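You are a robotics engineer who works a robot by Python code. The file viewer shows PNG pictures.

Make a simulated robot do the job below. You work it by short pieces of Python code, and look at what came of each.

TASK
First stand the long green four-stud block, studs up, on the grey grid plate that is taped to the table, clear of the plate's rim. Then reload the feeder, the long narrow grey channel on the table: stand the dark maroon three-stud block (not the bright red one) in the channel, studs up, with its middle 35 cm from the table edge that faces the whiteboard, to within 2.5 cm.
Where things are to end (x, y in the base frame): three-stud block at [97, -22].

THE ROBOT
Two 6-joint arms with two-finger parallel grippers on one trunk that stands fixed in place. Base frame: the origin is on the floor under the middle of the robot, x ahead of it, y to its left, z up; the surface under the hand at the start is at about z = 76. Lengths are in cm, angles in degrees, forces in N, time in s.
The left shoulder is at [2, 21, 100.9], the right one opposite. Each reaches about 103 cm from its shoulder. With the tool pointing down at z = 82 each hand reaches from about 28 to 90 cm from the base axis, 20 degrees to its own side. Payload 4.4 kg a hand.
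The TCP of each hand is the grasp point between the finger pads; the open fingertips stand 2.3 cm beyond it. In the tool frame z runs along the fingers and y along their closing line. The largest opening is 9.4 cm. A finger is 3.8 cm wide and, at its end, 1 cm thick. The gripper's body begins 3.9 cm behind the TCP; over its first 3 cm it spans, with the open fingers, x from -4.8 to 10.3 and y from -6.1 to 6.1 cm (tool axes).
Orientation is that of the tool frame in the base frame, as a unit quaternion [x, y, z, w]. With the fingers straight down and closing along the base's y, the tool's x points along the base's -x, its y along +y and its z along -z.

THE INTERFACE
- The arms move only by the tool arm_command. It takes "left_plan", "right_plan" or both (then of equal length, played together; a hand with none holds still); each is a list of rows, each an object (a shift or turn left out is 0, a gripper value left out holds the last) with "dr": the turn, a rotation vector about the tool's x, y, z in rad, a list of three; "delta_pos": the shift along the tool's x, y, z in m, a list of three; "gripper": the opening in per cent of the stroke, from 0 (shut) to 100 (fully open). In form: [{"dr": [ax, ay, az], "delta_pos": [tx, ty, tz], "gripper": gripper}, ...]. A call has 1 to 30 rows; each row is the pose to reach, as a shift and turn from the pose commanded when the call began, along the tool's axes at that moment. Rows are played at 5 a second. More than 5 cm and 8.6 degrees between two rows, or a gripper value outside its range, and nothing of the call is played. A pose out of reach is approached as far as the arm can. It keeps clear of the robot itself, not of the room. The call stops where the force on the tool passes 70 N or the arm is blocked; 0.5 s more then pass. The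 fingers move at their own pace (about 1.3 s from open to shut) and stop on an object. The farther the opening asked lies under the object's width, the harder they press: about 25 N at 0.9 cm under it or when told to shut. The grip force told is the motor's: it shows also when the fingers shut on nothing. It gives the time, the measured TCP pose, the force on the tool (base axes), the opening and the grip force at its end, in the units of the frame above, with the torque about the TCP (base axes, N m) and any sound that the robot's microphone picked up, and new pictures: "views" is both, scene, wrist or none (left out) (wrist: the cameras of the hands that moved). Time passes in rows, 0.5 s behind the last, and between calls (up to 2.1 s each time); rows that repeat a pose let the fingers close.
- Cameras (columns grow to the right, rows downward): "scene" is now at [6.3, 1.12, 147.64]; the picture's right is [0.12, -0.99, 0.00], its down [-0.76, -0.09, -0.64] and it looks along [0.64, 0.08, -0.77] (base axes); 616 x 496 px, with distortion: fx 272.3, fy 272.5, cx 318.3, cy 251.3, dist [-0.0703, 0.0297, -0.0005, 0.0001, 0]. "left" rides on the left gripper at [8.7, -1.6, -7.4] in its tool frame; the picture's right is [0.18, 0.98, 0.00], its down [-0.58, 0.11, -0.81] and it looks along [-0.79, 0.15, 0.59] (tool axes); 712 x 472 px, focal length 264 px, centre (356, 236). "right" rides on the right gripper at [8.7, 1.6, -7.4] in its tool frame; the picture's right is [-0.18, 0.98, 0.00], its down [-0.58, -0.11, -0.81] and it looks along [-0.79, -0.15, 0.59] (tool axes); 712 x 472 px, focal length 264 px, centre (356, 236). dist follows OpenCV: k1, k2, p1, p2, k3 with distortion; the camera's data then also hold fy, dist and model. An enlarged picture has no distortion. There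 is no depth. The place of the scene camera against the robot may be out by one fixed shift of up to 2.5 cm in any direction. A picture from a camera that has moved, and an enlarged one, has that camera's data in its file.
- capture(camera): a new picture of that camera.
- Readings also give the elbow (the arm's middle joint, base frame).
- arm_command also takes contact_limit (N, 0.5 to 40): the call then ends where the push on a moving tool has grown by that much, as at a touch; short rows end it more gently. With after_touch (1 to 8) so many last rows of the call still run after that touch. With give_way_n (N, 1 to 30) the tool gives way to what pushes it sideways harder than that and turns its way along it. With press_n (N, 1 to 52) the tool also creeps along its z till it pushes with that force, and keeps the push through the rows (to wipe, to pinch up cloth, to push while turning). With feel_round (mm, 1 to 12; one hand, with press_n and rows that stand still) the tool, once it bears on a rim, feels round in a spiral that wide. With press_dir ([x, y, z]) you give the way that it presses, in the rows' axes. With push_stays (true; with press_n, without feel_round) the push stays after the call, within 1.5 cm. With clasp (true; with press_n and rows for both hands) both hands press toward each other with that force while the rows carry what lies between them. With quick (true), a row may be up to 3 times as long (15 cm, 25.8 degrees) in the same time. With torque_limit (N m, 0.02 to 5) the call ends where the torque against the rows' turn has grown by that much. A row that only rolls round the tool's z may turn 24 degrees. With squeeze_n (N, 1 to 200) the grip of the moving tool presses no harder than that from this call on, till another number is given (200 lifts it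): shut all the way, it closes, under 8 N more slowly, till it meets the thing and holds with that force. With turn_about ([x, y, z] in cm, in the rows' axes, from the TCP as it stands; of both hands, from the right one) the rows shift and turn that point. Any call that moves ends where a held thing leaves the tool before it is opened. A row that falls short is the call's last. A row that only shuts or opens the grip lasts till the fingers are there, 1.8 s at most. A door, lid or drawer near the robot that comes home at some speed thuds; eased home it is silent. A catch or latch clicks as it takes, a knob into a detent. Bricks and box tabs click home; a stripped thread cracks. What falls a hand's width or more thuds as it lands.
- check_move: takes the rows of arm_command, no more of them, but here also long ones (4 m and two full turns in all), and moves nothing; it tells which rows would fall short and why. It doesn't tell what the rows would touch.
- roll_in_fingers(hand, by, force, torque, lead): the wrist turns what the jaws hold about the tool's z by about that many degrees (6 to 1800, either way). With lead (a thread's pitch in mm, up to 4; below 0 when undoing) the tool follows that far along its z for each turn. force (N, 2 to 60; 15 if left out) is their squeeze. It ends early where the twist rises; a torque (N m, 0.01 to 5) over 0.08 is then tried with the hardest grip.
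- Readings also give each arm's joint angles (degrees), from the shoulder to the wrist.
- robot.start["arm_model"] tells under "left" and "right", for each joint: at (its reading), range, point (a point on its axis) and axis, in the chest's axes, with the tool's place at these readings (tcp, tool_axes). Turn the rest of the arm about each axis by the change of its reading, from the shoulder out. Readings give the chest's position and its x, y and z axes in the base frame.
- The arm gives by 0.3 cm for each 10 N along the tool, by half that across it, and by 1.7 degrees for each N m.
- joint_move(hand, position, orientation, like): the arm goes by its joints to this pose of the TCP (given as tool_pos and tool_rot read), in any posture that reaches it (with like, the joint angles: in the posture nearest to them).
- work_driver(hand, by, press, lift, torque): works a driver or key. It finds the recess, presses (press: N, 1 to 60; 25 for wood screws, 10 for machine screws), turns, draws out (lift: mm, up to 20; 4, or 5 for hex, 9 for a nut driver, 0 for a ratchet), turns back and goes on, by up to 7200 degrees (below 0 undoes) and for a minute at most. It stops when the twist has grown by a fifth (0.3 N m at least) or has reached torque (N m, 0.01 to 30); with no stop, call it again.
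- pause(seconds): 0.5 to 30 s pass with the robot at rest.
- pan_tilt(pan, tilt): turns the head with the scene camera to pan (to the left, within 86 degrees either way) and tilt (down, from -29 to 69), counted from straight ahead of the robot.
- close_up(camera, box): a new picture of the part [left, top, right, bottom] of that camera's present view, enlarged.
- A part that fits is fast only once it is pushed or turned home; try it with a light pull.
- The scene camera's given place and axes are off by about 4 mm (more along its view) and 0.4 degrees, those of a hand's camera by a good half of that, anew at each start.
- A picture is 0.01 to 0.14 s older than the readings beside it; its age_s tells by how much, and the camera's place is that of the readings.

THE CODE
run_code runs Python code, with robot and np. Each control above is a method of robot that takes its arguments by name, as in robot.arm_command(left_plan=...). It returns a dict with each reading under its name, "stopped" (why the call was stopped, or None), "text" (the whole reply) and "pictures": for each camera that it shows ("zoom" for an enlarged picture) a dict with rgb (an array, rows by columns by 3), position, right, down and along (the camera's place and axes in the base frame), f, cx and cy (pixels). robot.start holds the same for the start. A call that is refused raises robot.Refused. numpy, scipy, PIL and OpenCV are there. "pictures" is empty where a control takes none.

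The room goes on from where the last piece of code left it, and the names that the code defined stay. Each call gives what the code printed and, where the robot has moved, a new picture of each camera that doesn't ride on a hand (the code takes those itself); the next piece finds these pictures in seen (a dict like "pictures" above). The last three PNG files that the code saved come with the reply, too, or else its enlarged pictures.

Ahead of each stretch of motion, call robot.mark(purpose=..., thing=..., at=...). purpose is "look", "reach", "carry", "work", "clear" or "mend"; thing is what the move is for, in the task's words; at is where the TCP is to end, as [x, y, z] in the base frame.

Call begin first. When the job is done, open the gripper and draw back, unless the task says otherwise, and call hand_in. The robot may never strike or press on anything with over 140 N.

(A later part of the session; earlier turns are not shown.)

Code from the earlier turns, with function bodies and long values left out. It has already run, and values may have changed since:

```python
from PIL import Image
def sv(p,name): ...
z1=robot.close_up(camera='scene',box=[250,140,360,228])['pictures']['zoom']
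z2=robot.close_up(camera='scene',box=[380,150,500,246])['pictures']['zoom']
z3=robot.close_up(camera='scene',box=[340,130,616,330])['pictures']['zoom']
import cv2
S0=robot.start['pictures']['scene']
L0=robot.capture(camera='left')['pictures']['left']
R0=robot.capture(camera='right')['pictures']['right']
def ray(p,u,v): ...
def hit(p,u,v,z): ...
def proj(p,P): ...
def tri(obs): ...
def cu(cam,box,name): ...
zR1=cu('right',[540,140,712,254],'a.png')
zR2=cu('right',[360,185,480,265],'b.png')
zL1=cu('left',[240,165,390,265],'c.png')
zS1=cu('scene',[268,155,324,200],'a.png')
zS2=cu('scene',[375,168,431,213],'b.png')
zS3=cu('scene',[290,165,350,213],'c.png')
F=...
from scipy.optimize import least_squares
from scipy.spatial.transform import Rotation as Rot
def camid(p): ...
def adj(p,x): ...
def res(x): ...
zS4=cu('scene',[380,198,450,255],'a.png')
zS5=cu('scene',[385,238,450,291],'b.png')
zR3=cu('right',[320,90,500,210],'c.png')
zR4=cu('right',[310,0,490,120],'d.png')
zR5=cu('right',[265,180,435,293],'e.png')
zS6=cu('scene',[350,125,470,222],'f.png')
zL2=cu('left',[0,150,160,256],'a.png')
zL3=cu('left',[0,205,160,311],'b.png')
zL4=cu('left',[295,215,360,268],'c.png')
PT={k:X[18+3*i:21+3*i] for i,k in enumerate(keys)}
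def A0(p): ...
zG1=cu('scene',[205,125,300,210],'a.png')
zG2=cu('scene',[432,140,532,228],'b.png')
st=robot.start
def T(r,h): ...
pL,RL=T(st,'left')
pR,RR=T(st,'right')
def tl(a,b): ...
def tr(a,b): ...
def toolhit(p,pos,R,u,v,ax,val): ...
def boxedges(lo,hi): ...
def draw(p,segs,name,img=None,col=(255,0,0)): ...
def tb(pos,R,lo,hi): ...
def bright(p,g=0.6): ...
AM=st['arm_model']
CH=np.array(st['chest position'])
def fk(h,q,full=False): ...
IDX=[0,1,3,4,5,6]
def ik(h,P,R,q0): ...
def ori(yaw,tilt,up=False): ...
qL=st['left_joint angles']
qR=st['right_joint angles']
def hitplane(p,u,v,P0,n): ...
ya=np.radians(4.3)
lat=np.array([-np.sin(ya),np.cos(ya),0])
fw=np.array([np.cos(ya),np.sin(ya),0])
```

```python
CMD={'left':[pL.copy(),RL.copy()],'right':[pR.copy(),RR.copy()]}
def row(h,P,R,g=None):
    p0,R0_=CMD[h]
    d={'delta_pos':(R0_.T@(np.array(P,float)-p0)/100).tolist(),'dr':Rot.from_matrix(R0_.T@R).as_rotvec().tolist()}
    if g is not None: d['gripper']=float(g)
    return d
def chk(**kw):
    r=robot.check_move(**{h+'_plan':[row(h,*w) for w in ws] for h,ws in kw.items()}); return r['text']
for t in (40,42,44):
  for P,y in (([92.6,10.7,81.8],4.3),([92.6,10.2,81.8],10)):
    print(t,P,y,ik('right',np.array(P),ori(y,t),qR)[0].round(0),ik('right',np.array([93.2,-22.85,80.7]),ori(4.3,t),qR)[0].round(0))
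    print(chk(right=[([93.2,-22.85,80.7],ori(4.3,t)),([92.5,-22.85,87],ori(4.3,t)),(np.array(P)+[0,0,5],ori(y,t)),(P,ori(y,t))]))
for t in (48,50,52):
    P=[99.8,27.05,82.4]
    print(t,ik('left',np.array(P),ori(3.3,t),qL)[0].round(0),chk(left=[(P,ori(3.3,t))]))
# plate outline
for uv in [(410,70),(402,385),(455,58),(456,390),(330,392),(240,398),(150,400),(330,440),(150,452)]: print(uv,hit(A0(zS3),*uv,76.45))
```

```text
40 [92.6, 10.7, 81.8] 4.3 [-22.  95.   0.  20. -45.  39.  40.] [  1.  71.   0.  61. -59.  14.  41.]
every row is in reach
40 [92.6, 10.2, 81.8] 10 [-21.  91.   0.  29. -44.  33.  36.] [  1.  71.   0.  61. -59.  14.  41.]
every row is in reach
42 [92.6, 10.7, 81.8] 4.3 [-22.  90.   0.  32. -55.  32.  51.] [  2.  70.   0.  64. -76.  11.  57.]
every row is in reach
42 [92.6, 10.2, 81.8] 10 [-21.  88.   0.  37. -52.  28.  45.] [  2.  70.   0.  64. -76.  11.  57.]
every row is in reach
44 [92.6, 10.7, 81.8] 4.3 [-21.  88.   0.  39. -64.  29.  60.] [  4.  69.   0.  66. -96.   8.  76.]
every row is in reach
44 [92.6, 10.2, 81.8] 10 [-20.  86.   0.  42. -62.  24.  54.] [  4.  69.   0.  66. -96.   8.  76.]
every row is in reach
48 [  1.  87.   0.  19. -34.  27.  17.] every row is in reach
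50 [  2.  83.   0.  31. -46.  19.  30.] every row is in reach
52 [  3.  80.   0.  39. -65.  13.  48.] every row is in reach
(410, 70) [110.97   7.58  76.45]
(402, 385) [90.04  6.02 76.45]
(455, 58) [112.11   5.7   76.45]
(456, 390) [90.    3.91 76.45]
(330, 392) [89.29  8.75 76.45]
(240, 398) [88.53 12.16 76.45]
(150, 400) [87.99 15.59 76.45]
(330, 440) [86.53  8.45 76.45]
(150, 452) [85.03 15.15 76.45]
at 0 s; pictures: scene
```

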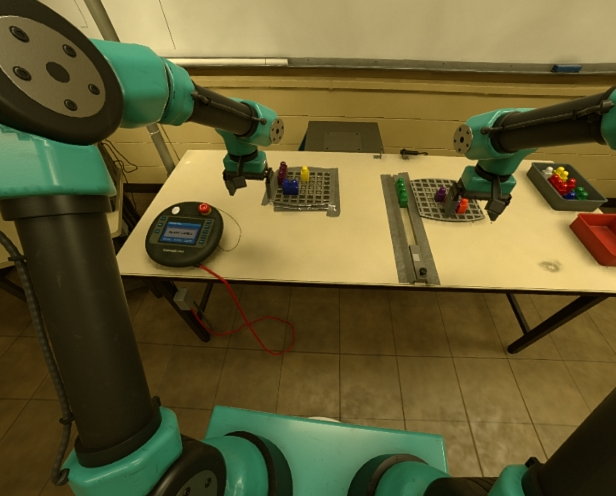

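```python
from scipy.interpolate import PchipInterpolator
# waypoint: [x,y,z,yaw,tilt,grip]
def path(W,step=3.5,dang=6.0,n=None):
    W=np.array(W,float)
    d=[max(np.linalg.norm(b[:3]-a[:3])/step,np.degrees(Rot.from_matrix(ori(*a[3:5]).T@ori(*b[3:5])).magnitude())/dang,1e-3) for a,b in zip(W[:-1],W[1:])]
    s=np.concatenate([[0],np.cumsum(d)]); f=PchipInterpolator(s,W,axis=0)
    if n is None: n=int(np.ceil(s[-1]))+3
    k=np.arange(n)+.5; v=np.minimum(1,np.minimum(k,n-k)/3.); u=np.cumsum(v)/v.sum()*s[-1]
    return f(np.clip(u,0,s[-1]))
def smin(h,q):
    p,r=fk(h,q);J=[]
    for i in IDX:
        q2=np.array(q,float);q2[i]+=.01;p2,r2=fk(h,q2)
        J.append(np.concatenate([(p2-p)/50,Rot.from_matrix(r2@r.T).as_rotvec()])/np.radians(.01))
    return np.linalg.svd(np.array(J))[1][-1]*np.sign(np.linalg.det(np.array(J)))
def sim(h,pp,q,show=True):
    for w in pp:
        q2,e=ik(h,w[:3],ori(w[3],w[4]),q)
        if show: print(w.round(1),q2[IDX].round(0),'d',round(abs(q2-q).max()),'e',round(e,2),'s',round(smin(h,q2),3))
        q=q2
    return q
TG=43
p1=path([[*pR,0,0,100],[82,-24,92,3,26,70],[90.2,-23.05,84.5,4.3,39,60],[93.2,-22.85,80.7,4.3,TG,60]])
q=sim('right',p1,np.array(qR)); print()
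p2=path([[93.2,-22.85,80.7,4.3,TG,0],[93.2,-22.85,84.0,4.3,TG,0],[93.2,-18,86.5,4.3,TG,0],[93.2,6,86,4.3,TG,0],[93.2,10.7,83.5,4.3,TG,0],[93.2,10.7,81.8,4.3,TG,0]])
q=sim('right',p2,q)
for x in (93,93.5,94,94.5): print(x,chk(right=[([93.2,-22.85,80.7],ori(4.3,TG)),([x,10.7,81.6],ori(4.3,TG))]))
```

```text
[ 59.2 -29.5 105.3   0.1   0.4  99.3] [ -6.  25. 103. -24.  57.  20.] d 1 e 0.0 s 0.352
[ 60.8 -29.1 104.6   0.2   1.8  97.3] [ -6.  26. 102. -25.  55.  20.] d 2 e 0.0 s 0.343
[ 63.3 -28.3 103.5   0.5   4.1  94. ] [ -6.  29.  99. -26.  53.  21.] d 3 e 0.0 s 0.328
[ 66.2 -27.4 102.1   0.9   7.1  90.1] [ -6.  32.  97. -27.  49.  22.] d 3 e 0.0 s 0.309
[ 69.1 -26.7 100.5   1.2  10.1  86.3] [ -6.  35.  94. -29.  46.  23.] d 3 e 0.0 s 0.287
[ 72.  -26.   98.8   1.6  13.3  82.7] [ -6.  39.  92. -31.  42.  24.] d 4 e 0.0 s 0.263
[ 74.7 -25.3  97.1   2.   16.6  79.2] [ -5.  42.  89. -34.  38.  25.] d 4 e 0.0 s 0.237
[ 77.4 -24.8  95.3   2.4  20.   75.7] [ -5.  45.  86. -36.  34.  27.] d 4 e 0.0 s 0.209
[ 80.1 -24.3  93.4   2.7  23.5  72.4] [ -4.  48.  84. -40.  31.  29.] d 4 e 0.0 s 0.179
[ 82.7 -23.9  91.4   3.1  27.   69. ] [ -3.  52.  81. -43.  27.  31.] d 4 e 0.0 s 0.149
[ 85.3 -23.6  89.3   3.6  31.   65.1] [ -2.  55.  78. -49.  22.  36.] d 6 e 0.0 s 0.113
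[ 87.8 -23.3  87.    4.1  35.2  61.6] [ -1.  59.  76. -59.  17.  43.] d 9 e 0.0 s 0.079
[ 90.1 -23.1  84.6   4.3  38.8  60. ] [  1.  63.  73. -71.  13.  53.] d 12 e 0.0 s 0.057
[ 91.9 -22.9  82.5   4.3  41.3  60. ] [  2.  67.  69. -80.  11.  61.] d 9 e 0.0 s 0.047
[ 92.9 -22.9  81.2   4.3  42.6  60. ] [  3.  69.  66. -84.  10.  65.] d 5 e 0.0 s 0.044
[ 93.2 -22.9  80.7   4.3  43.   60. ] [  3.  70.  65. -86.   9.  66.] d 1 e 0.0 s 0.042

[ 93.2 -22.8  81.4   4.3  43.    0. ] [  3.  69.  65. -83.  10.  64.] d 2 e 0.0 s 0.042
[ 93.2 -22.8  83.1   4.3  43.    0. ] [  2.  68.  66. -77.  11.  58.] d 6 e 0.0 s 0.043
[ 93.2 -22.1  85.1   4.3  43.    0. ] [  0.  67.  66. -72.  12.  54.] d 5 e 0.0 s 0.047
[ 93.2 -18.5  86.5   4.3  43.    0. ] [ -2.  66.  66. -73.  14.  57.] d 3 e 0.0 s 0.057
[ 93.2 -15.3  86.5   4.3  43.    0. ] [ -4.  67.  66. -76.  15.  61.] d 4 e 0.0 s 0.064
[ 93.2 -12.   86.5   4.3  43.    0. ] [ -6.  69.  65. -77.  17.  64.] d 3 e 0.0 s 0.07
[93.2 -8.6 86.4  4.3 43.   0. ] [ -9.  70.  63. -76.  18.  65.] d 2 e 0.0 s 0.075
[93.2 -5.2 86.4  4.3 43.   0. ] [-11.  72.  61. -74.  20.  65.] d 2 e 0.0 s 0.08
[93.2 -1.8 86.3  4.3 43.   0. ] [-13.  74.  58. -72.  22.  64.] d 3 e 0.0 s 0.082
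[93.2  1.6 86.2  4.3 43.   0. ] [-16.  77.  53. -68.  24.  62.] d 4 e 0.0 s 0.083
[93.2  4.8 86.1  4.3 43.   0. ] [-18.  80.  48. -64.  27.  59.] d 5 e 0.0 s 0.079
[93.2  8.3 85.5  4.3 43.   0. ] [-21.  84.  40. -58.  30.  54.] d 8 e 0.0 s 0.065
[93.2 10.6 83.8  4.3 43.   0. ] [-22.  91.  29. -52.  34.  48.] d 11 e 0.0 s 0.031
[93.2 10.7 82.4  4.3 43.   0. ] [-22.  93.  26. -52.  34.  47.] d 2 e 0.0 s 0.022
[93.2 10.7 81.8  4.3 43.   0. ] [-22.  94.  25. -51.  34.  46.] d 1 e 0.0 s 0.017
93 every row is in reach
93.5 right hand would fall short: row 2 (row 2: the arm is stretched; short by 0.5 cm and 0.0 degrees; no clear posture reaches the last pose from here)
94 right hand would fall short: row 2 (row 2: the arm is stretched; short by 1.7 cm and 0.0 degrees; no clear posture reaches the last pose from here)
94.5 right hand would fall short: row 2 (row 2: the arm is stretched; short by 2.9 cm and 0.0 degrees; no clear posture reaches the last pose from here)
at 0 s; pictures: scene
```

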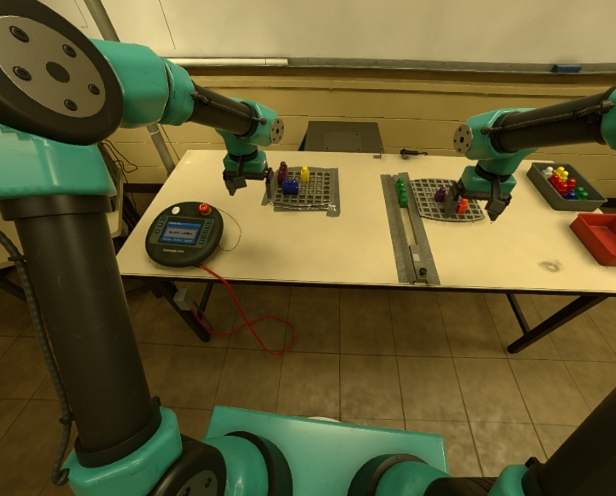

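```python
def cambox(p,a=1.25,b=1.25,d0=-1.2,d1=0):
    R=np.column_stack([p['right'],p['down'],p['along']]); return tb(p['position'],R,[-a,-b,d0],[a,b,d1])
zc1=cu('scene',[222,160,262,192],'a.png'); zc2=cu('scene',[474,184,516,218],'b.png')
draw(A0(zc1),cambox(L0),'a.png',bright(zc1)); draw(A0(zc2),cambox(R0),'b.png',bright(zc2))
V=np.array([RR.T@(a-pR) for e in cambox(R0) for a in e]); print(V.min(0),V.max(0))
for t in (40,43,45,50,52): print(t,(V@ori(0,t).T)[:,2].min())
TG=45
q=sim('right',path([[*pR,0,0,100],[82,-24,92,3,26,70],[90.2,-23.05,84.5,4.3,40,60],[93.2,-22.85,80.7,4.3,TG,60]]),np.array(qR),False); print(q,smin('right',q))
for x in (93.5,94,94.5): print(x,chk(right=[([93.2,-22.85,80.7],ori(4.3,TG)),([x,10.7,81.6],ori(4.3,TG))]))
TM=51
q=sim('left',path([[*pL,0,0,100],[87,26.3,93,2,30,70],[96,26.85,86,3.3,47,60],[99.8,27.05,82.4,3.3,TM,60]]),np.array(qL),False); print(q)
q=sim('left',path([[99.8,27.05,82.4,3.3,TM,0],[99.8,27.1,86,3.3,TM,0],[97,26,90.5,-3,TM-3,0],[86,17,90,-40,TM,0],[72,3.3,86,-90,TM,0]]),q)
print()
q=sim('right',path([[93.4,10.7,81.8,4.3,45,0],[89,10.2,87,4.3,40,0],[80,0,88,40,36,0],[72,-9,88,90,36,0],[72,-3,85.3,90,36,0]]),np.array([-21,88,0,39,-64,29,60.]))
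```

```text
[ 7.91  0.33 -9.03] [10.78  3.24 -6.3 ]
40 -1.5535257167843743
43 -2.219376063680943
45 -2.660008789943323
50 -3.746247590053582
52 -4.173216297321597
[   5.16   69.39    0.     66.18 -105.67    7.67   84.87] 0.05003795321962433
93.5 every row is in reach
94 right hand would fall short: row 2 (row 2: the arm is stretched; short by 0.5 cm and 0.0 degrees; no clear posture reaches the last pose from here)
94.5 right hand would fall short: row 2 (row 2: the arm is stretched; short by 1.7 cm and 0.0 degrees; no clear posture reaches the last pose from here)
[  2.35  81.48   0.    35.26 -54.56  16.09  38.12]
[99.8 27.1 83.   3.3 51.   0. ] [  2.  81.  36. -54.  16.  38.] d 1 e 0.0 s -0.026
[99.8 27.1 84.7  3.3 51.   0. ] [  2.  79.  36. -53.  17.  37.] d 2 e 0.0 s -0.03
[99.5 27.  87.4  2.6 50.5  0. ] [  1.  76.  39. -50.  18.  34.] d 3 e 0.0 s -0.039
[97.4 26.2 90.4 -2.  48.1  0. ] [ -0.  70.  48. -43.  18.  25.] d 9 e 0.0 s -0.06
[95.7 25.2 90.5 -6.7 48.1  0. ] [ -0.  66.  55. -40.  14.  20.] d 7 e 0.0 s -0.053
[ 93.9  24.1  90.5 -12.   48.6   0. ] [ -1.  64.  59. -27.  11.   5.] d 15 e 0.0 s -0.057
[ 92.2  22.7  90.4 -17.7  49.2   0. ] [ -1.  62.  59.  -7.  12. -19.] d 24 e 0.0 s -0.102
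[ 90.5  21.2  90.3 -23.7  49.9   0. ] [ -1.  61.  60.  11.  15. -40.] d 21 e 0.0 s -0.152
[ 88.9  19.6  90.2 -29.8  50.5   0. ] [ -1.  60.  61.  24.  18. -57.] d 16 e 0.0 s -0.176
[ 87.2  18.1  90.1 -35.8  50.9   0. ] [ -1.  59.  62.  32.  22. -68.] d 12 e 0.0 s -0.194
[ 85.5  16.6  90.  -41.6  51.    0. ] [ -1.  58.  64.  37.  26. -76.] d 8 e 0.0 s -0.212
[ 83.9  15.1  89.8 -47.3  51.    0. ] [ -1.  57.  65.  40.  29. -82.] d 6 e 0.0 s -0.23
[ 82.3  13.6  89.5 -52.9  51.    0. ] [ -1.  57.  67.  41.  33. -88.] d 5 e 0.0 s -0.248
[ 80.7  12.1  89.1 -58.6  51.    0. ] [ -2.  57.  68.  42.  36. -92.] d 4 e 0.0 s -0.264
[ 79.1  10.5  88.7 -64.3  51.    0. ] [ -2.  57.  69.  43.  39. -96.] d 4 e 0.0 s -0.279
[ 77.5   9.   88.1 -70.   51.    0. ] [  -3.   57.   70.   43.   42. -100.] d 4 e 0.0 s -0.292
[ 75.9   7.4  87.6 -75.7  51.    0. ] [  -4.   58.   71.   42.   45. -103.] d 3 e 0.0 s -0.303
[ 74.3   5.8  87.  -81.4  51.    0. ] [  -5.   58.   71.   42.   48. -106.] d 3 e 0.0 s -0.311
[ 73.    4.4  86.4 -86.2  51.    0. ] [  -6.   59.   72.   41.   51. -108.] d 2 e 0.0 s -0.317
[ 72.3   3.6  86.1 -89.   51.    0. ] [  -6.   60.   72.   40.   52. -109.] d 1 e 0.0 s -0.32
[ 72.    3.3  86.  -90.   51.    0. ] [  -6.   60.   72.   40.   52. -110.] d 0 e 0.0 s -0.321

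[93.  10.7 82.3  4.3 44.5  0. ] [-21.  89.  36. -62.  29.  58.] d 3 e 0.0 s 0.049
[91.9 10.6 84.   4.3 43.   0. ] [-22.  84.  44. -64.  29.  62.] d 8 e 0.0 s 0.072
[90.  10.4 86.3  4.3 40.9  0. ] [-22.  79.  52. -65.  29.  64.] d 8 e 0.0 s 0.095
[88.2  9.9 87.2  4.7 39.5  0. ] [-22.  75.  59. -68.  28.  68.] d 8 e 0.0 s 0.109
[86.5  8.8 87.4  7.7 38.5  0. ] [-22.  71.  67. -72.  25.  69.] d 7 e 0.0 s 0.109
[85.   7.1 87.7 13.1 37.6  0. ] [-20.  68.  74. -73.  21.  67.] d 7 e 0.0 s 0.096
[83.5  5.1 87.8 20.  36.9  0. ] [-18.  64.  79. -72.  16.  59.] d 8 e 0.0 s 0.073
[82.2  3.1 87.9 27.6 36.4  0. ] [-17.  62.  82. -60.  12.  41.] d 19 e 0.0 s 0.05
[80.9  1.2 88.  34.9 36.1  0. ] [-18.  60.  81. -30.  12.   5.] d 35 e 0.0 s 0.071
[79.8 -0.2 88.  41.1 36.   0. ] [-17.  59.  79.  -9.  16. -21.] d 26 e 0.0 s 0.134
[78.6 -1.6 88.  47.6 36.   0. ] [-15.  58.  78.   4.  20. -40.] d 19 e 0.0 s 0.199
[77.3 -3.  88.  54.9 36.   0. ] [-13.  57.  77.  13.  25. -56.] d 16 e 0.0 s 0.256
[76.1 -4.4 88.  62.5 36.   0. ] [-12.  56.  77.  18.  30. -68.] d 12 e 0.0 s 0.299
[75.  -5.7 88.  70.  36.   0. ] [-10.  55.  77.  20.  35. -77.] d 10 e 0.0 s 0.323
[73.9 -6.9 88.  76.9 36.   0. ] [ -9.  55.  76.  21.  40. -85.] d 7 e 0.0 s 0.331
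[73.  -7.8 88.  82.8 36.   0. ] [ -8.  55.  76.  22.  45. -90.] d 6 e 0.0 s 0.333
[72.4 -8.5 88.  87.2 36.   0. ] [ -7.  55.  76.  21.  48. -94.] d 4 e 0.0 s 0.333
[72.1 -8.9 88.  89.6 36.   0. ] [ -7.  55.  76.  21.  49. -96.] d 2 e 0.0 s 0.333
[72.  -8.5 87.8 90.  36.   0. ] [ -7.  55.  76.  21.  49. -96.] d 0 e 0.0 s 0.333
[72.  -5.7 86.5 90.  36.   0. ] [ -9.  57.  75.  22.  47. -96.] d 2 e 0.0 s 0.331
[72.  -3.7 85.6 90.  36.   0. ] [-10.  58.  75.  22.  46. -95.] d 1 e 0.0 s 0.329
[72.  -3.  85.3 90.  36.   0. ] [-11.  59.  74.  22.  46. -95.] d 0 e 0.0 s 0.328
at 0 s; pictures: scene, a.png, b.png
```

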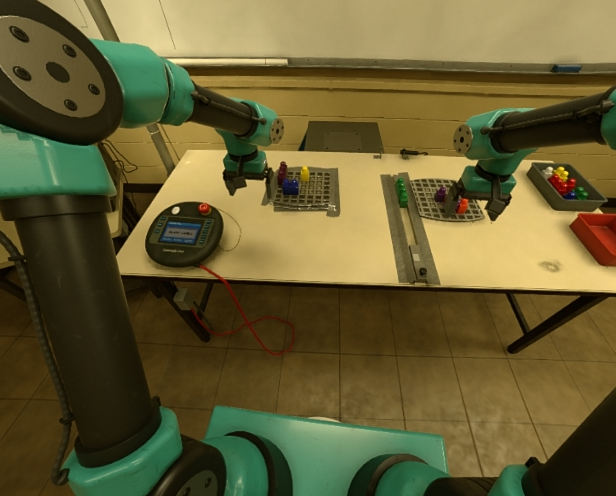

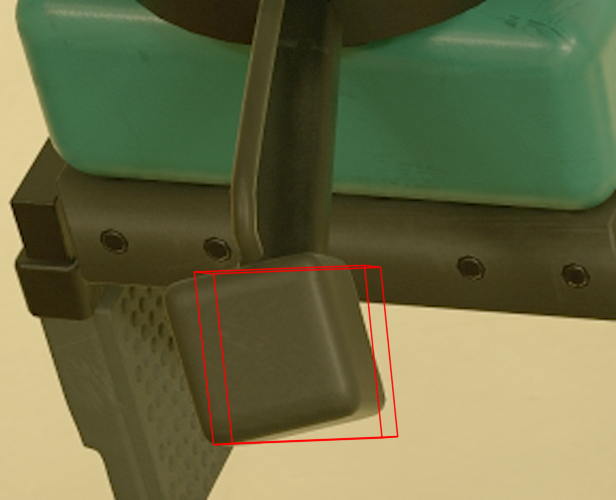

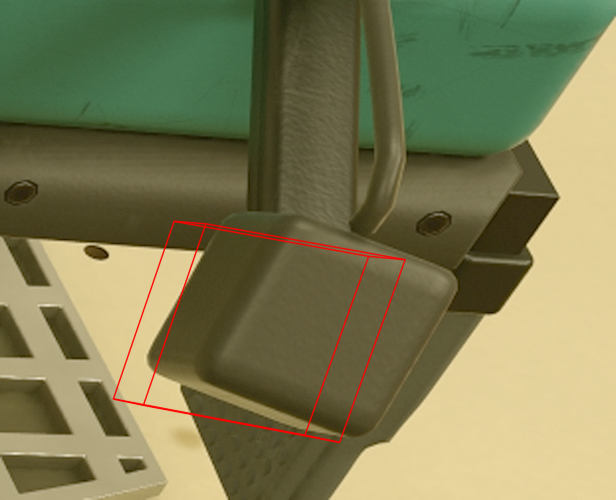

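```python
TG=43.5
LAST={}
def go(views='none',extra=None,**pl):
    kw={h+'_plan':[row(h,w[:3],ori(w[3],w[4]),None if w[5]<0 else min(100,w[5])) for w in pp] for h,pp in pl.items()}
    if views!='none': kw['views']=views
    kw.update(extra or {})
    r=robot.arm_command(**kw)
    print('t',r['t'],'stopped',r['stopped'])
    for h,pp in pl.items():
        w=pp[-1]; p,R=T(r,h)
        if r['stopped'] is None: CMD[h]=[np.array(w[:3],float),ori(w[3],w[4])]
        else: CMD[h]=[p,R]
        print(h,'pos',p,'err',p-w[:3],'rot err',np.degrees(Rot.from_matrix(R@ori(w[3],w[4]).T).as_rotvec()),'F',r[h+'_contact_force'],'w',r[h+'_gripper_width'],'gf',r[h+'_grip_force'],'q',r[h+'_joint angles'])
    for l in r['text'].splitlines():
        if 'sound' in l or 'heard' in l: print(l)
    LAST['r']=r
    return r
robot.mark(purpose='reach',thing='long green four-stud block',at=[93.2,-22.85,80.7])
p1=path([[*pR,0,0,100],[81,-24.2,92.5,3,26,72],[89.8,-23.1,84.3,4.3,40,60]])
r=go('wrist',right=p1)
R1=r['pictures']['right']; sv(R1,'a.png')
print({k:v for k,v in R1.items() if k!='rgb'})
```

```text
t 3.3 stopped None
right pos [ 89.7  -23.03  84.22] err [-0.1   0.07 -0.08] rot err [-0.12  0.23 -0.32] F [-0.4, 0.0, -0.8] w 5.71 gf 0.0 q [2.4, 62.4, 0.0, 75.3, -85.4, 11.2, 67.4]
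{'position': array([ 78.26, -22.28,  84.2 ]), 'right': array([0.07, 0.99, 0.12]), 'down': array([-0.06, -0.12,  0.99]), 'along': array([ 1.  , -0.08,  0.05]), 'f': 264.4, 'cx': 356.0, 'cy': 236.0, 'age_s': 0.037}
at 3 s; pictures: scene, a.png
```

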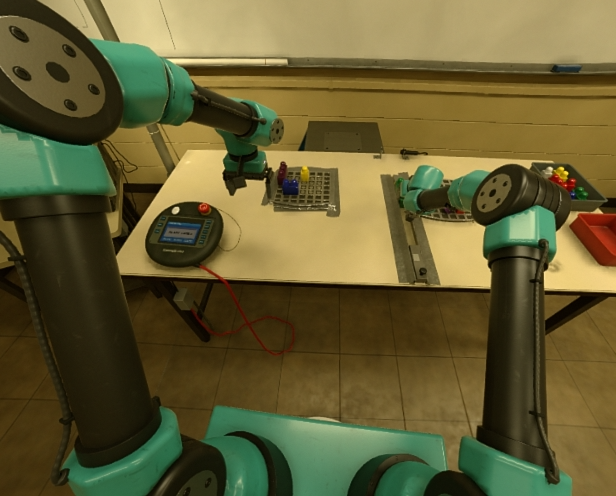

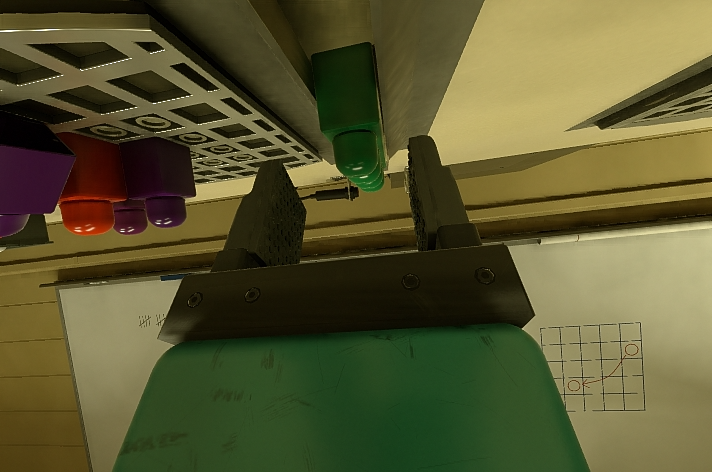

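```python
zR6=cu('right',[230,30,470,200],'a.png')
def Rz(y): return Rot.from_euler('z',y,degrees=True).as_matrix()
def blk(near,yaw,L,z0,H=3.8,W=3.1): return tb(np.array([near[0],near[1],z0]),Rz(yaw),[0,-W/2,0],[L,W/2,H])
Image.fromarray(bright(zR6,.5)).save('a.png')
p,R=T(r,'right'); w=r['right_gripper_width']/2
im=draw(zR6,blk([91.55,-23.0],4.3,12.6,75.35),None,bright(zR6,.5))
draw(zR6,tb(p,R,[-1.9,w,-3],[1.9,w+1,2.3])+tb(p,R,[-1.9,-w-1,-3],[1.9,-w,2.3]),'b.png',im,(0,255,255))
zL5=cu('left',[0,130,160,256],'c.png')
```

```text
at 3 s; pictures: a.png, b.png, c.png
```

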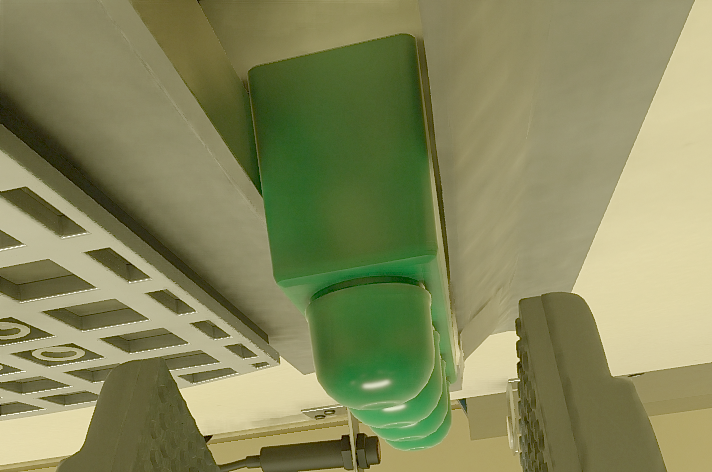

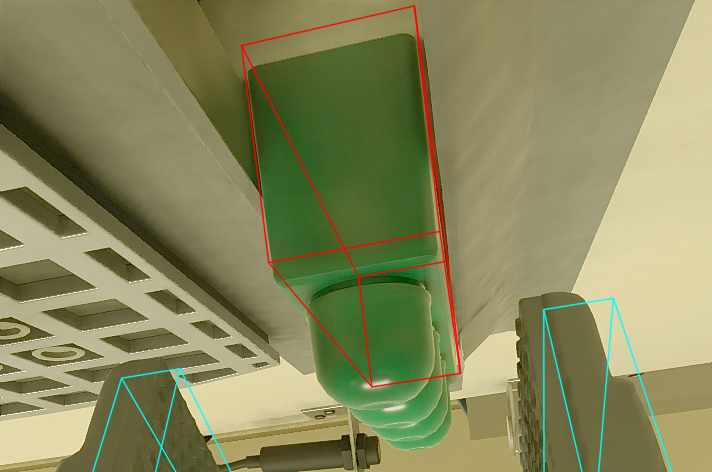

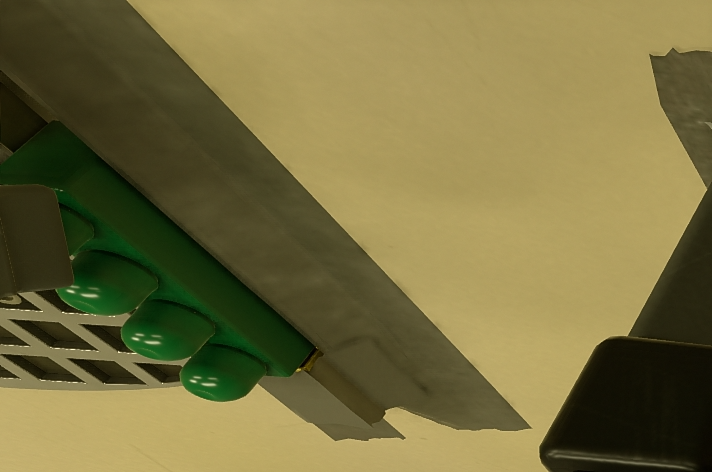

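```python
zR7=cu('right',[170,120,520,352],'a.png'); Image.fromarray(bright(zR7,.45)).save('a.png')
zL6=cu('left',[190,110,540,342],'b.png'); Image.fromarray(bright(zL6,.45)).save('b.png')
zS7=cu('scene',[380,160,450,216],'c.png'); Image.fromarray(bright(zS7,.6)).save('c.png')
r1=r
```

```text
at 3 s; pictures: a.png, b.png, c.png
```

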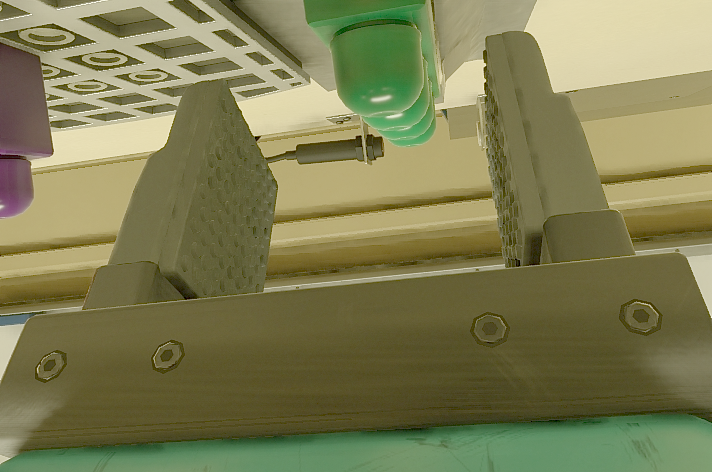

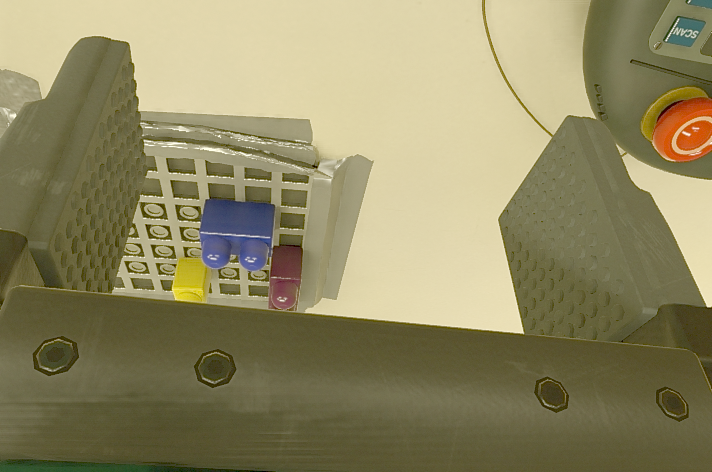

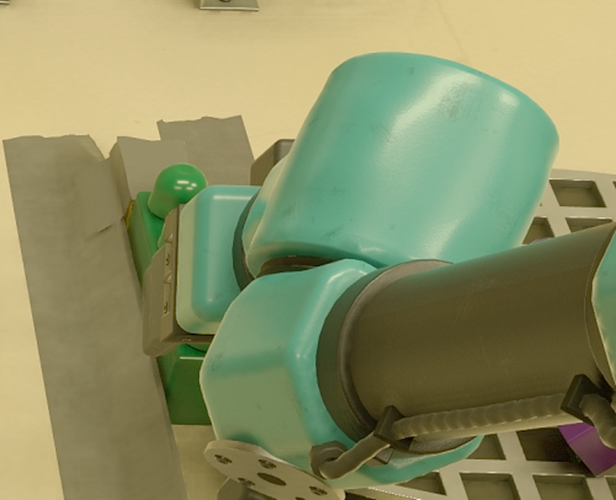

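```python
CID={}
def reg(c,*ps):
    for p in ps: CID[id(p)]=c
reg(0,S0,z1,z2,z3,zS1,zS2,zS3,zS4,zS5,zS6,zS7,zG1,zG2,zc1,zc2)
reg(1,L0,zL1,zL2,zL3,zL4,zL5,zL6); reg(2,R0,R1,zR1,zR2,zR3,zR4,zR5,zR6,zR7)
KEEP=[]
def cu(cam,box,name,g=None):
    p=robot.close_up(camera=cam,box=box)['pictures']['zoom']; reg({'scene':0,'left':1,'right':2}[cam],p); KEEP.append(p)
    if name: Image.fromarray(p['rgb'] if g is None else bright(p,g)).save(name)
    return p
def adjc(p,x):
    q=dict(p); C=np.column_stack([p['right'],p['down'],p['along']]); C2=C@Rot.from_rotvec(x[3:6]).as_matrix()
    q['position']=p['position']+C@x[:3]; q['right'],q['down'],q['along']=C2.T
    return q
F['gTL']+=[(zR6,436,257)];F['gTR']+=[(zR6,275,284)];F['gBR']+=[(zR6,248,68)];F['gBL']=[(zR2,380,106),(zR6,414,32)]
F['q1']+=[(R1,152,123)];F['q2']+=[(zR7,46,37)];F['q3']+=[(zR6,59,354)]
for k in('bTR','bTL','yTL','yTR','mTL','mTR'): F.pop(k,None)
p1R,R1R=T(r1,'right')
# tool features: (pic,pos,R,kind,args,u,v)
TF=[]
for pic,pos,R,uvs in[(zR7,p1R,R1R,[(641,317),(490,329),(168,356),(51,366)]),(zL6,pL,RL,[(672,404),(551,394),(215,368),(56,356)]),(zc1,pL,RL,[(114,241),(217,249),(471,267),(574,275)]),(zc2,pR,RR,[None,(21,192),None,(433,223)])]:
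    for i,uv in enumerate(uvs):
        if uv: TF.append((pic,pos,R,'s',i,*uv))
for pic,pos,R,w,l in[(zR7,p1R,R1R,5.71,[(1,1,486,36),(1,-1,227,80),(-1,-1,278,183)]),(zL6,pL,RL,9.41,[(1,-1,130,42),(-1,-1,145,168),(1,1,567,115),(-1,1,498,220)]),(R0,pR,RR,9.41,[(1,1,453,131),(1,-1,244,166),(-1,-1,276,214)])]:
    for sx,sy,u,v in l: TF.append((pic,pos,R,'f',(sx,sy,w),u,v))
def solve():
    global XC,PT,GP
    keys=list(F)
    def res(x):
        r=[]; g=x[18:25]
        for i,k in enumerate(keys):
            P=x[25+3*i:28+3*i]
            for p,u,v in F[k]:
                c=CID[id(p)]; r+=list((proj(adjc(p,x[6*c:6*c+6]),P)-[u,v])/(1. if k[0] in 'rqld' else 2.5))
        for p,pos,R,kind,a,u,v in TF:
            c=CID[id(p)]
            t=[g[0],[g[3],g[2],-g[2],-g[3]][a],g[1]] if kind=='s' else [a[0]*(1.9+g[4]),a[1]*(a[2]/2+g[5]),2.3+g[6]]
            r+=list((proj(adjc(p,x[6*c:6*c+6]),pos+R@t)-[u,v])/(1.5 if kind=='s' else 2.5))
        r+=list(x[0:3]/1.4)+list(x[3:6]/np.radians(.3))
        for c in(1,2): r+=list(x[6*c:6*c+3]/.2)+list(x[6*c+3:6*c+6]/np.radians(.2))
        r+=list(g[4:7]/.05)
        return np.array(r)
    x0=np.concatenate([np.zeros(18),[2.4,-4.5,2.2,4,0,0,0]]+[tri(F[k])[0] for k in keys])
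    s=least_squares(res,x0,loss='soft_l1',x_scale='jac'); XC=s.x[:18]; GP=s.x[18:25]
    PT={k:s.x[25+3*i:28+3*i] for i,k in enumerate(keys)}
    for c in range(3): print(XC[6*c:6*c+3],np.degrees(XC[6*c+3:6*c+6]))
    print(GP,'rms',np.sqrt(np.mean(s.fun**2)),abs(s.fun).max())
def A(p): c=CID[id(p)]; return adjc(p,XC[6*c:6*c+6])
solve()
for k in PT: print(k,PT[k])
for uv in[(118,98),(250,215),(377,324)]: print(hitplane(A(zL2),*uv,PT['gTL']+lat*.25,lat))
```

```text
[0.29 0.46 0.97] [ 0.05  0.28 -0.06]
[-0.12  0.15 -0.12] [-0.17  0.08 -0.14]
[ 0.33  0.33 -0.47] [-0.16  0.14  0.04]
[ 2.62 -4.81  2.16  3.93 -0.06  0.07  0.02] rms 0.43477741260579167 2.3491746292469595
bBL [91.99 24.95 77.29]
bBR [92.46 18.77 77.34]
yBR [102.05  15.96  77.34]
gTL [ 91.2  -21.19  79.87]
gTR [ 91.24 -24.12  79.92]
gBR [ 91.48 -24.18  75.98]
r1 [95.21 10.91 77.24]
r2 [94.97 14.08 77.22]
r3 [94.75 17.26 77.2 ]
r4 [104.82  11.67  77.18]
r5 [98.13 14.31 77.25]
r6 [104.59  14.84  77.17]
lab1 [ 65.54 -23.42  78.81]
lab2 [ 65.63 -25.21  78.87]
lab3 [ 62.76 -23.63  78.8 ]
lab4 [ 62.89 -25.42  78.84]
pu1 [ 69.5  -22.91  78.61]
pu2 [ 69.57 -25.77  78.77]
q1 [ 93.25 -34.57  77.23]
q2 [ 96.49 -34.31  77.21]
q3 [102.95 -33.85  77.17]
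dot1 [ 86.47 -49.33  76.04]
dot2 [101.51 -56.59  75.06]
tp1 [112.77 -14.71  76.11]
tp2 [116.65 -27.33  76.02]
tp3 [115.44 -22.82  76.14]
gFL [103.63 -20.25  79.8 ]
stop [109.05 -19.8   79.2 ]
brk [126.92 -29.2   76.2 ]
tpa [82.75 26.73 76.19]
tpb [86.75 32.92 75.49]
mFR [107.3   25.86  81.19]
gBL [ 91.27 -21.14  75.99]
[ 91.01 -20.96  78.09]
[ 96.73 -20.52  78.11]
[103.51 -20.02  78.02]
at 3 s; pictures: none, as the robot has not moved
```

```python
G=[92.9,-22.57,81.42,4.4,TG]
robot.mark(purpose='reach',thing='long green four-stud block',at=G[:3])
pp=path([p1[-1],[*G,60]],n=5)
r=go('wrist',extra={'contact_limit':6},right=pp)
z=cu('right',[230,70,470,240],'a.png',.5)
p,R=T(r,'right'); w=r['right_gripper_width']/2
im=draw(A(z),blk([91.25,-22.66],4.3,12.55,76.05,3.85),None,bright(z,.5))
draw(A(z),tb(p,R,[-1.9,w,-3],[1.9,w+1,2.3])+tb(p,R,[-1.9,-w-1,-3],[1.9,-w,2.3]),'a.png',im,(0,255,255))
zR8=z
zL7=cu('left',[0,130,160,256],'c.png',.6)
```

```text
t 5.5 stopped None
right pos [ 92.97 -22.59  81.34] err [ 0.07 -0.02 -0.08] rot err [ 0.29  0.4  -0.21] F [0.5, 0.3, -0.7] w 5.71 gf 0.0 q [3.4, 68.6, 0.0, 66.9, -90.6, 9.2, 71.3]
at 5 s; pictures: scene, a.png, c.png
```

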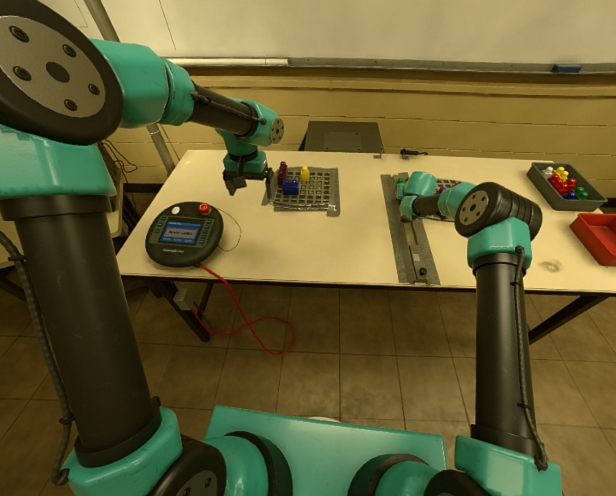

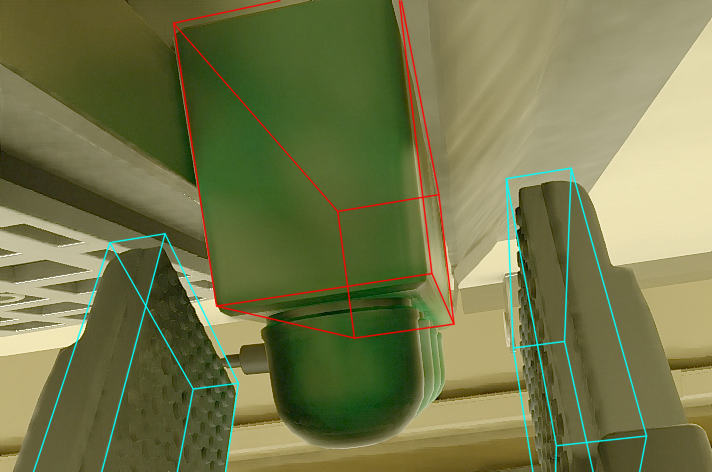

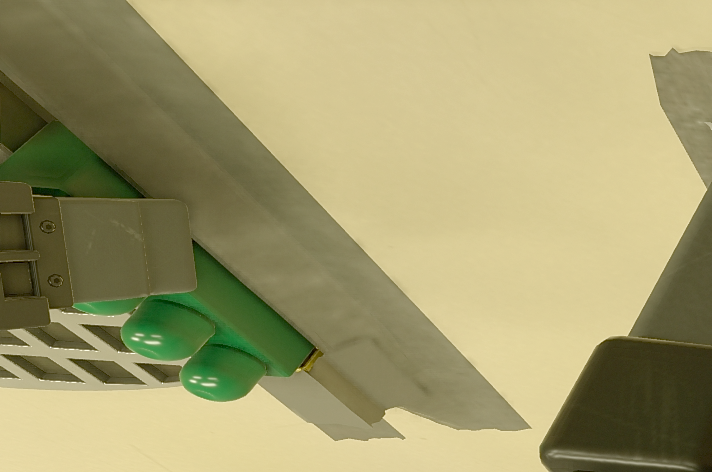

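```python
r=go(right=np.array([[*G,0]]))
rG=r
zR9=cu('right',[230,50,470,220],'a.png',.5)
print(chk(right=[([92.9,-22.57,86],ori(4.3,TG)),([92.7,10.7,87],ori(4.3,TG)),([92.7,10.7,82.5],ori(4.3,TG))]))
for x in(93,93.3,93.6): print(x,chk(right=[([92.9,-22.57,86],ori(4.3,TG)),([x,10.7,87],ori(4.3,TG)),([x,10.7,82.3],ori(4.3,TG))]))
```

```text
t 6.2 stopped None
right pos [ 92.96 -22.63  81.44] err [ 0.06 -0.06  0.02] rot err [ 0.16 -0.18 -0.15] F [-0.1, 0.0, -0.4] w 3.07 gf 25.2 q [3.8, 68.5, 0.0, 67.1, -94.6, 8.8, 75.0]
every row is in reach
93 every row is in reach
93.3 every row is in reach
93.6 every row is in reach
at 6 s; pictures: scene, a.png
```

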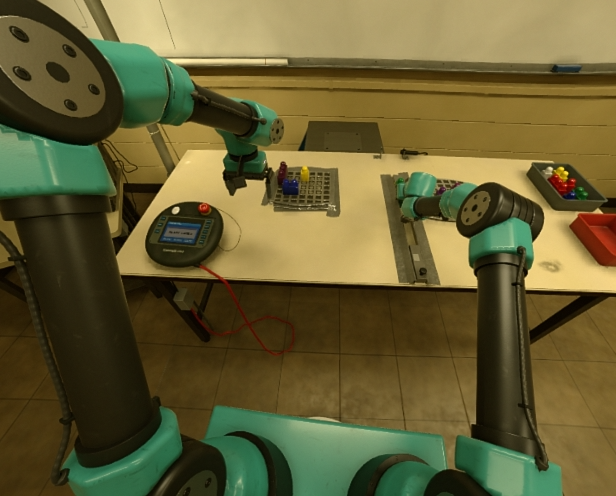

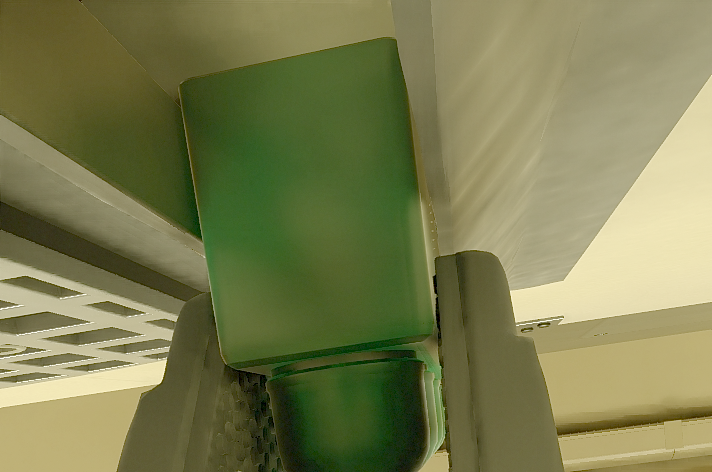

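```python
GPl=[93.0,10.73,82.67,4.5,TG]
robot.mark(purpose='carry',thing='long green four-stud block',at=GPl[:3])
pp=path([[*G,0],[92.8,-22.57,84.3,4.4,TG,0],[92.6,-18,87,4.4,TG,0],[92.6,5,86.8,4.5,TG,0],[92.9,10.2,85,4.5,TG,0],[93.0,10.73,83.7,4.5,TG,0]],step=3.0)
print(len(pp)); print(pp[:6])
r=go(right=pp)
p2=pp
zR10=cu('right',[230,50,470,220],'a.png',.5)
zS8=cu('scene',[275,150,365,222],'b.png',.7)
L1=robot.capture(camera='left')['pictures']['left']; reg(1,L1); sv(L1,'c.png')
```

```text
16
[[ 92.88 -22.57  81.99   4.4   43.5    0.  ]
 [ 92.83 -22.57  83.54   4.4   43.5    0.  ]
 [ 92.73 -21.95  85.37   4.4   43.5    0.  ]
 [ 92.61 -18.88  86.89   4.4   43.5    0.  ]
 [ 92.6  -16.08  87.     4.4   43.5    0.  ]
 [ 92.6  -13.24  86.99   4.41  43.5    0.  ]]
t 9.8 stopped None
right pos [93.06 10.66 83.82] err [ 0.06 -0.07  0.12] rot err [ 0.1  -0.18 -0.39] F [0.3, 0.1, 0.5] w 3.07 gf 25.3 q [-21.7, 88.6, 0.0, 34.4, -57.7, 31.3, 53.7]
at 10 s; pictures: scene, a.png, b.png, c.png
```

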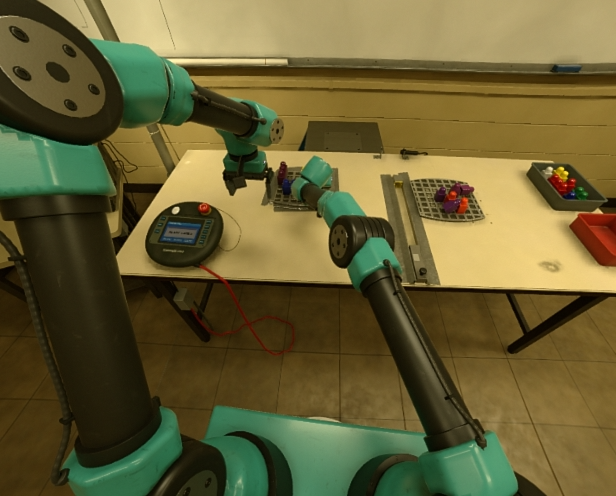

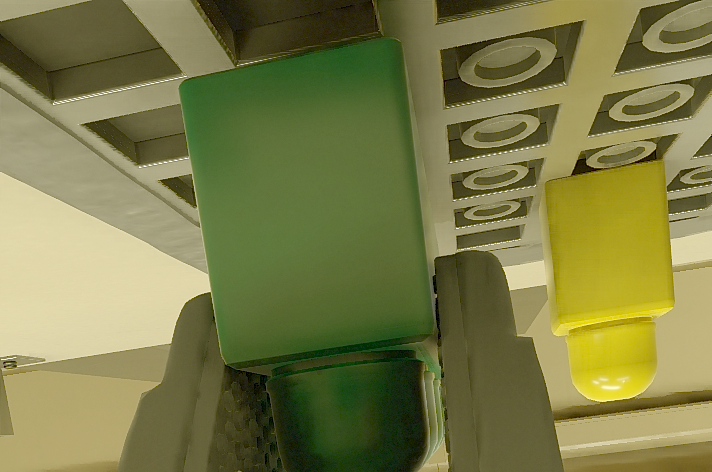

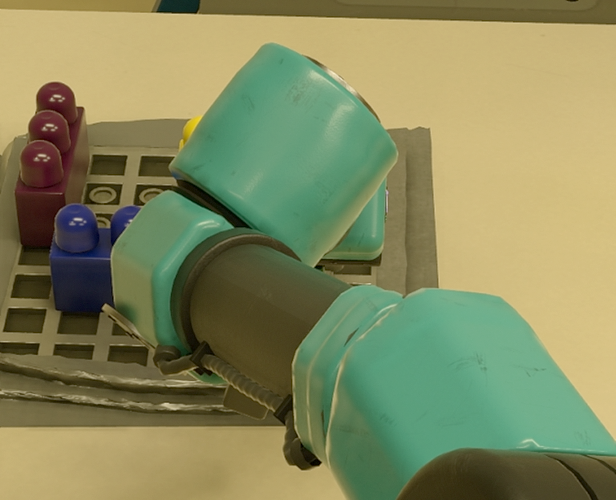

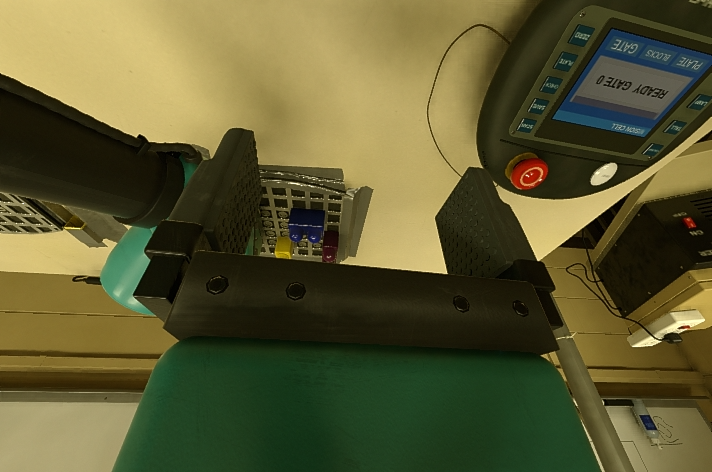

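```python
F['r2']+=[(zR10,507,62)];F['r5']+=[(zR10,500,131)];F['r6']+=[(zR10,492,211)];F['yBR']+=[(zR10,545,182)]
solve()
for k in('r2','r5','r6','yBR','gBL','gBR','bBL','tp1','mFR'): print(k,PT[k])
dz=PT['yBR'][2]-(PT['gBL'][2]+PT['gBR'][2])/2; print(dz)
zt=81.42+dz-0.3
pp=np.array([[93.0,10.73,z,4.5,TG,0] for z in np.linspace(83.7,zt,7)[1:]])
r=go(extra={'contact_limit':3},right=pp)
zR11=cu('right',[230,50,470,220],'a.png',.5)
zS9=cu('scene',[375,168,431,213],'b.png',.7)
zL8=cu('left',[0,150,160,256],'c.png',.7)
```

```text
[0.27 0.46 0.97] [ 0.05  0.29 -0.05]
[-0.11  0.15 -0.14] [-0.17  0.04 -0.12]
[ 0.32  0.34 -0.49] [-0.15  0.14  0.05]
[ 2.62 -4.82  2.16  3.93 -0.06  0.08  0.02] rms 0.44291399396136444 2.4369227395492543
r2 [94.92 14.06 77.27]
r5 [98.1  14.29 77.28]
r6 [104.5   14.8   77.26]
yBR [102.    15.93  77.38]
gBL [ 91.28 -21.13  75.98]
gBR [ 91.47 -24.18  75.98]
bBL [91.95 24.93 77.34]
tp1 [112.68 -14.71  76.17]
mFR [107.26  25.84  81.22]
1.3950016881680511
t 11.8 stopped stopped in row 6 (right hand): the force on the tool changed by as much as was asked; the commanded pose now lies on the row's line, as far along as the tool got
right pos [93.02 10.57 82.63] err [ 0.02 -0.16  0.11] rot err [ 0.16 -0.18 -0.25] F [-0.1, 0.9, 0.8] w 3.07 gf 25.4 q [-21.4, 89.2, 0.0, 34.5, -58.6, 30.7, 54.5]
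at 12 s; pictures: scene, a.png, b.png, c.png
```

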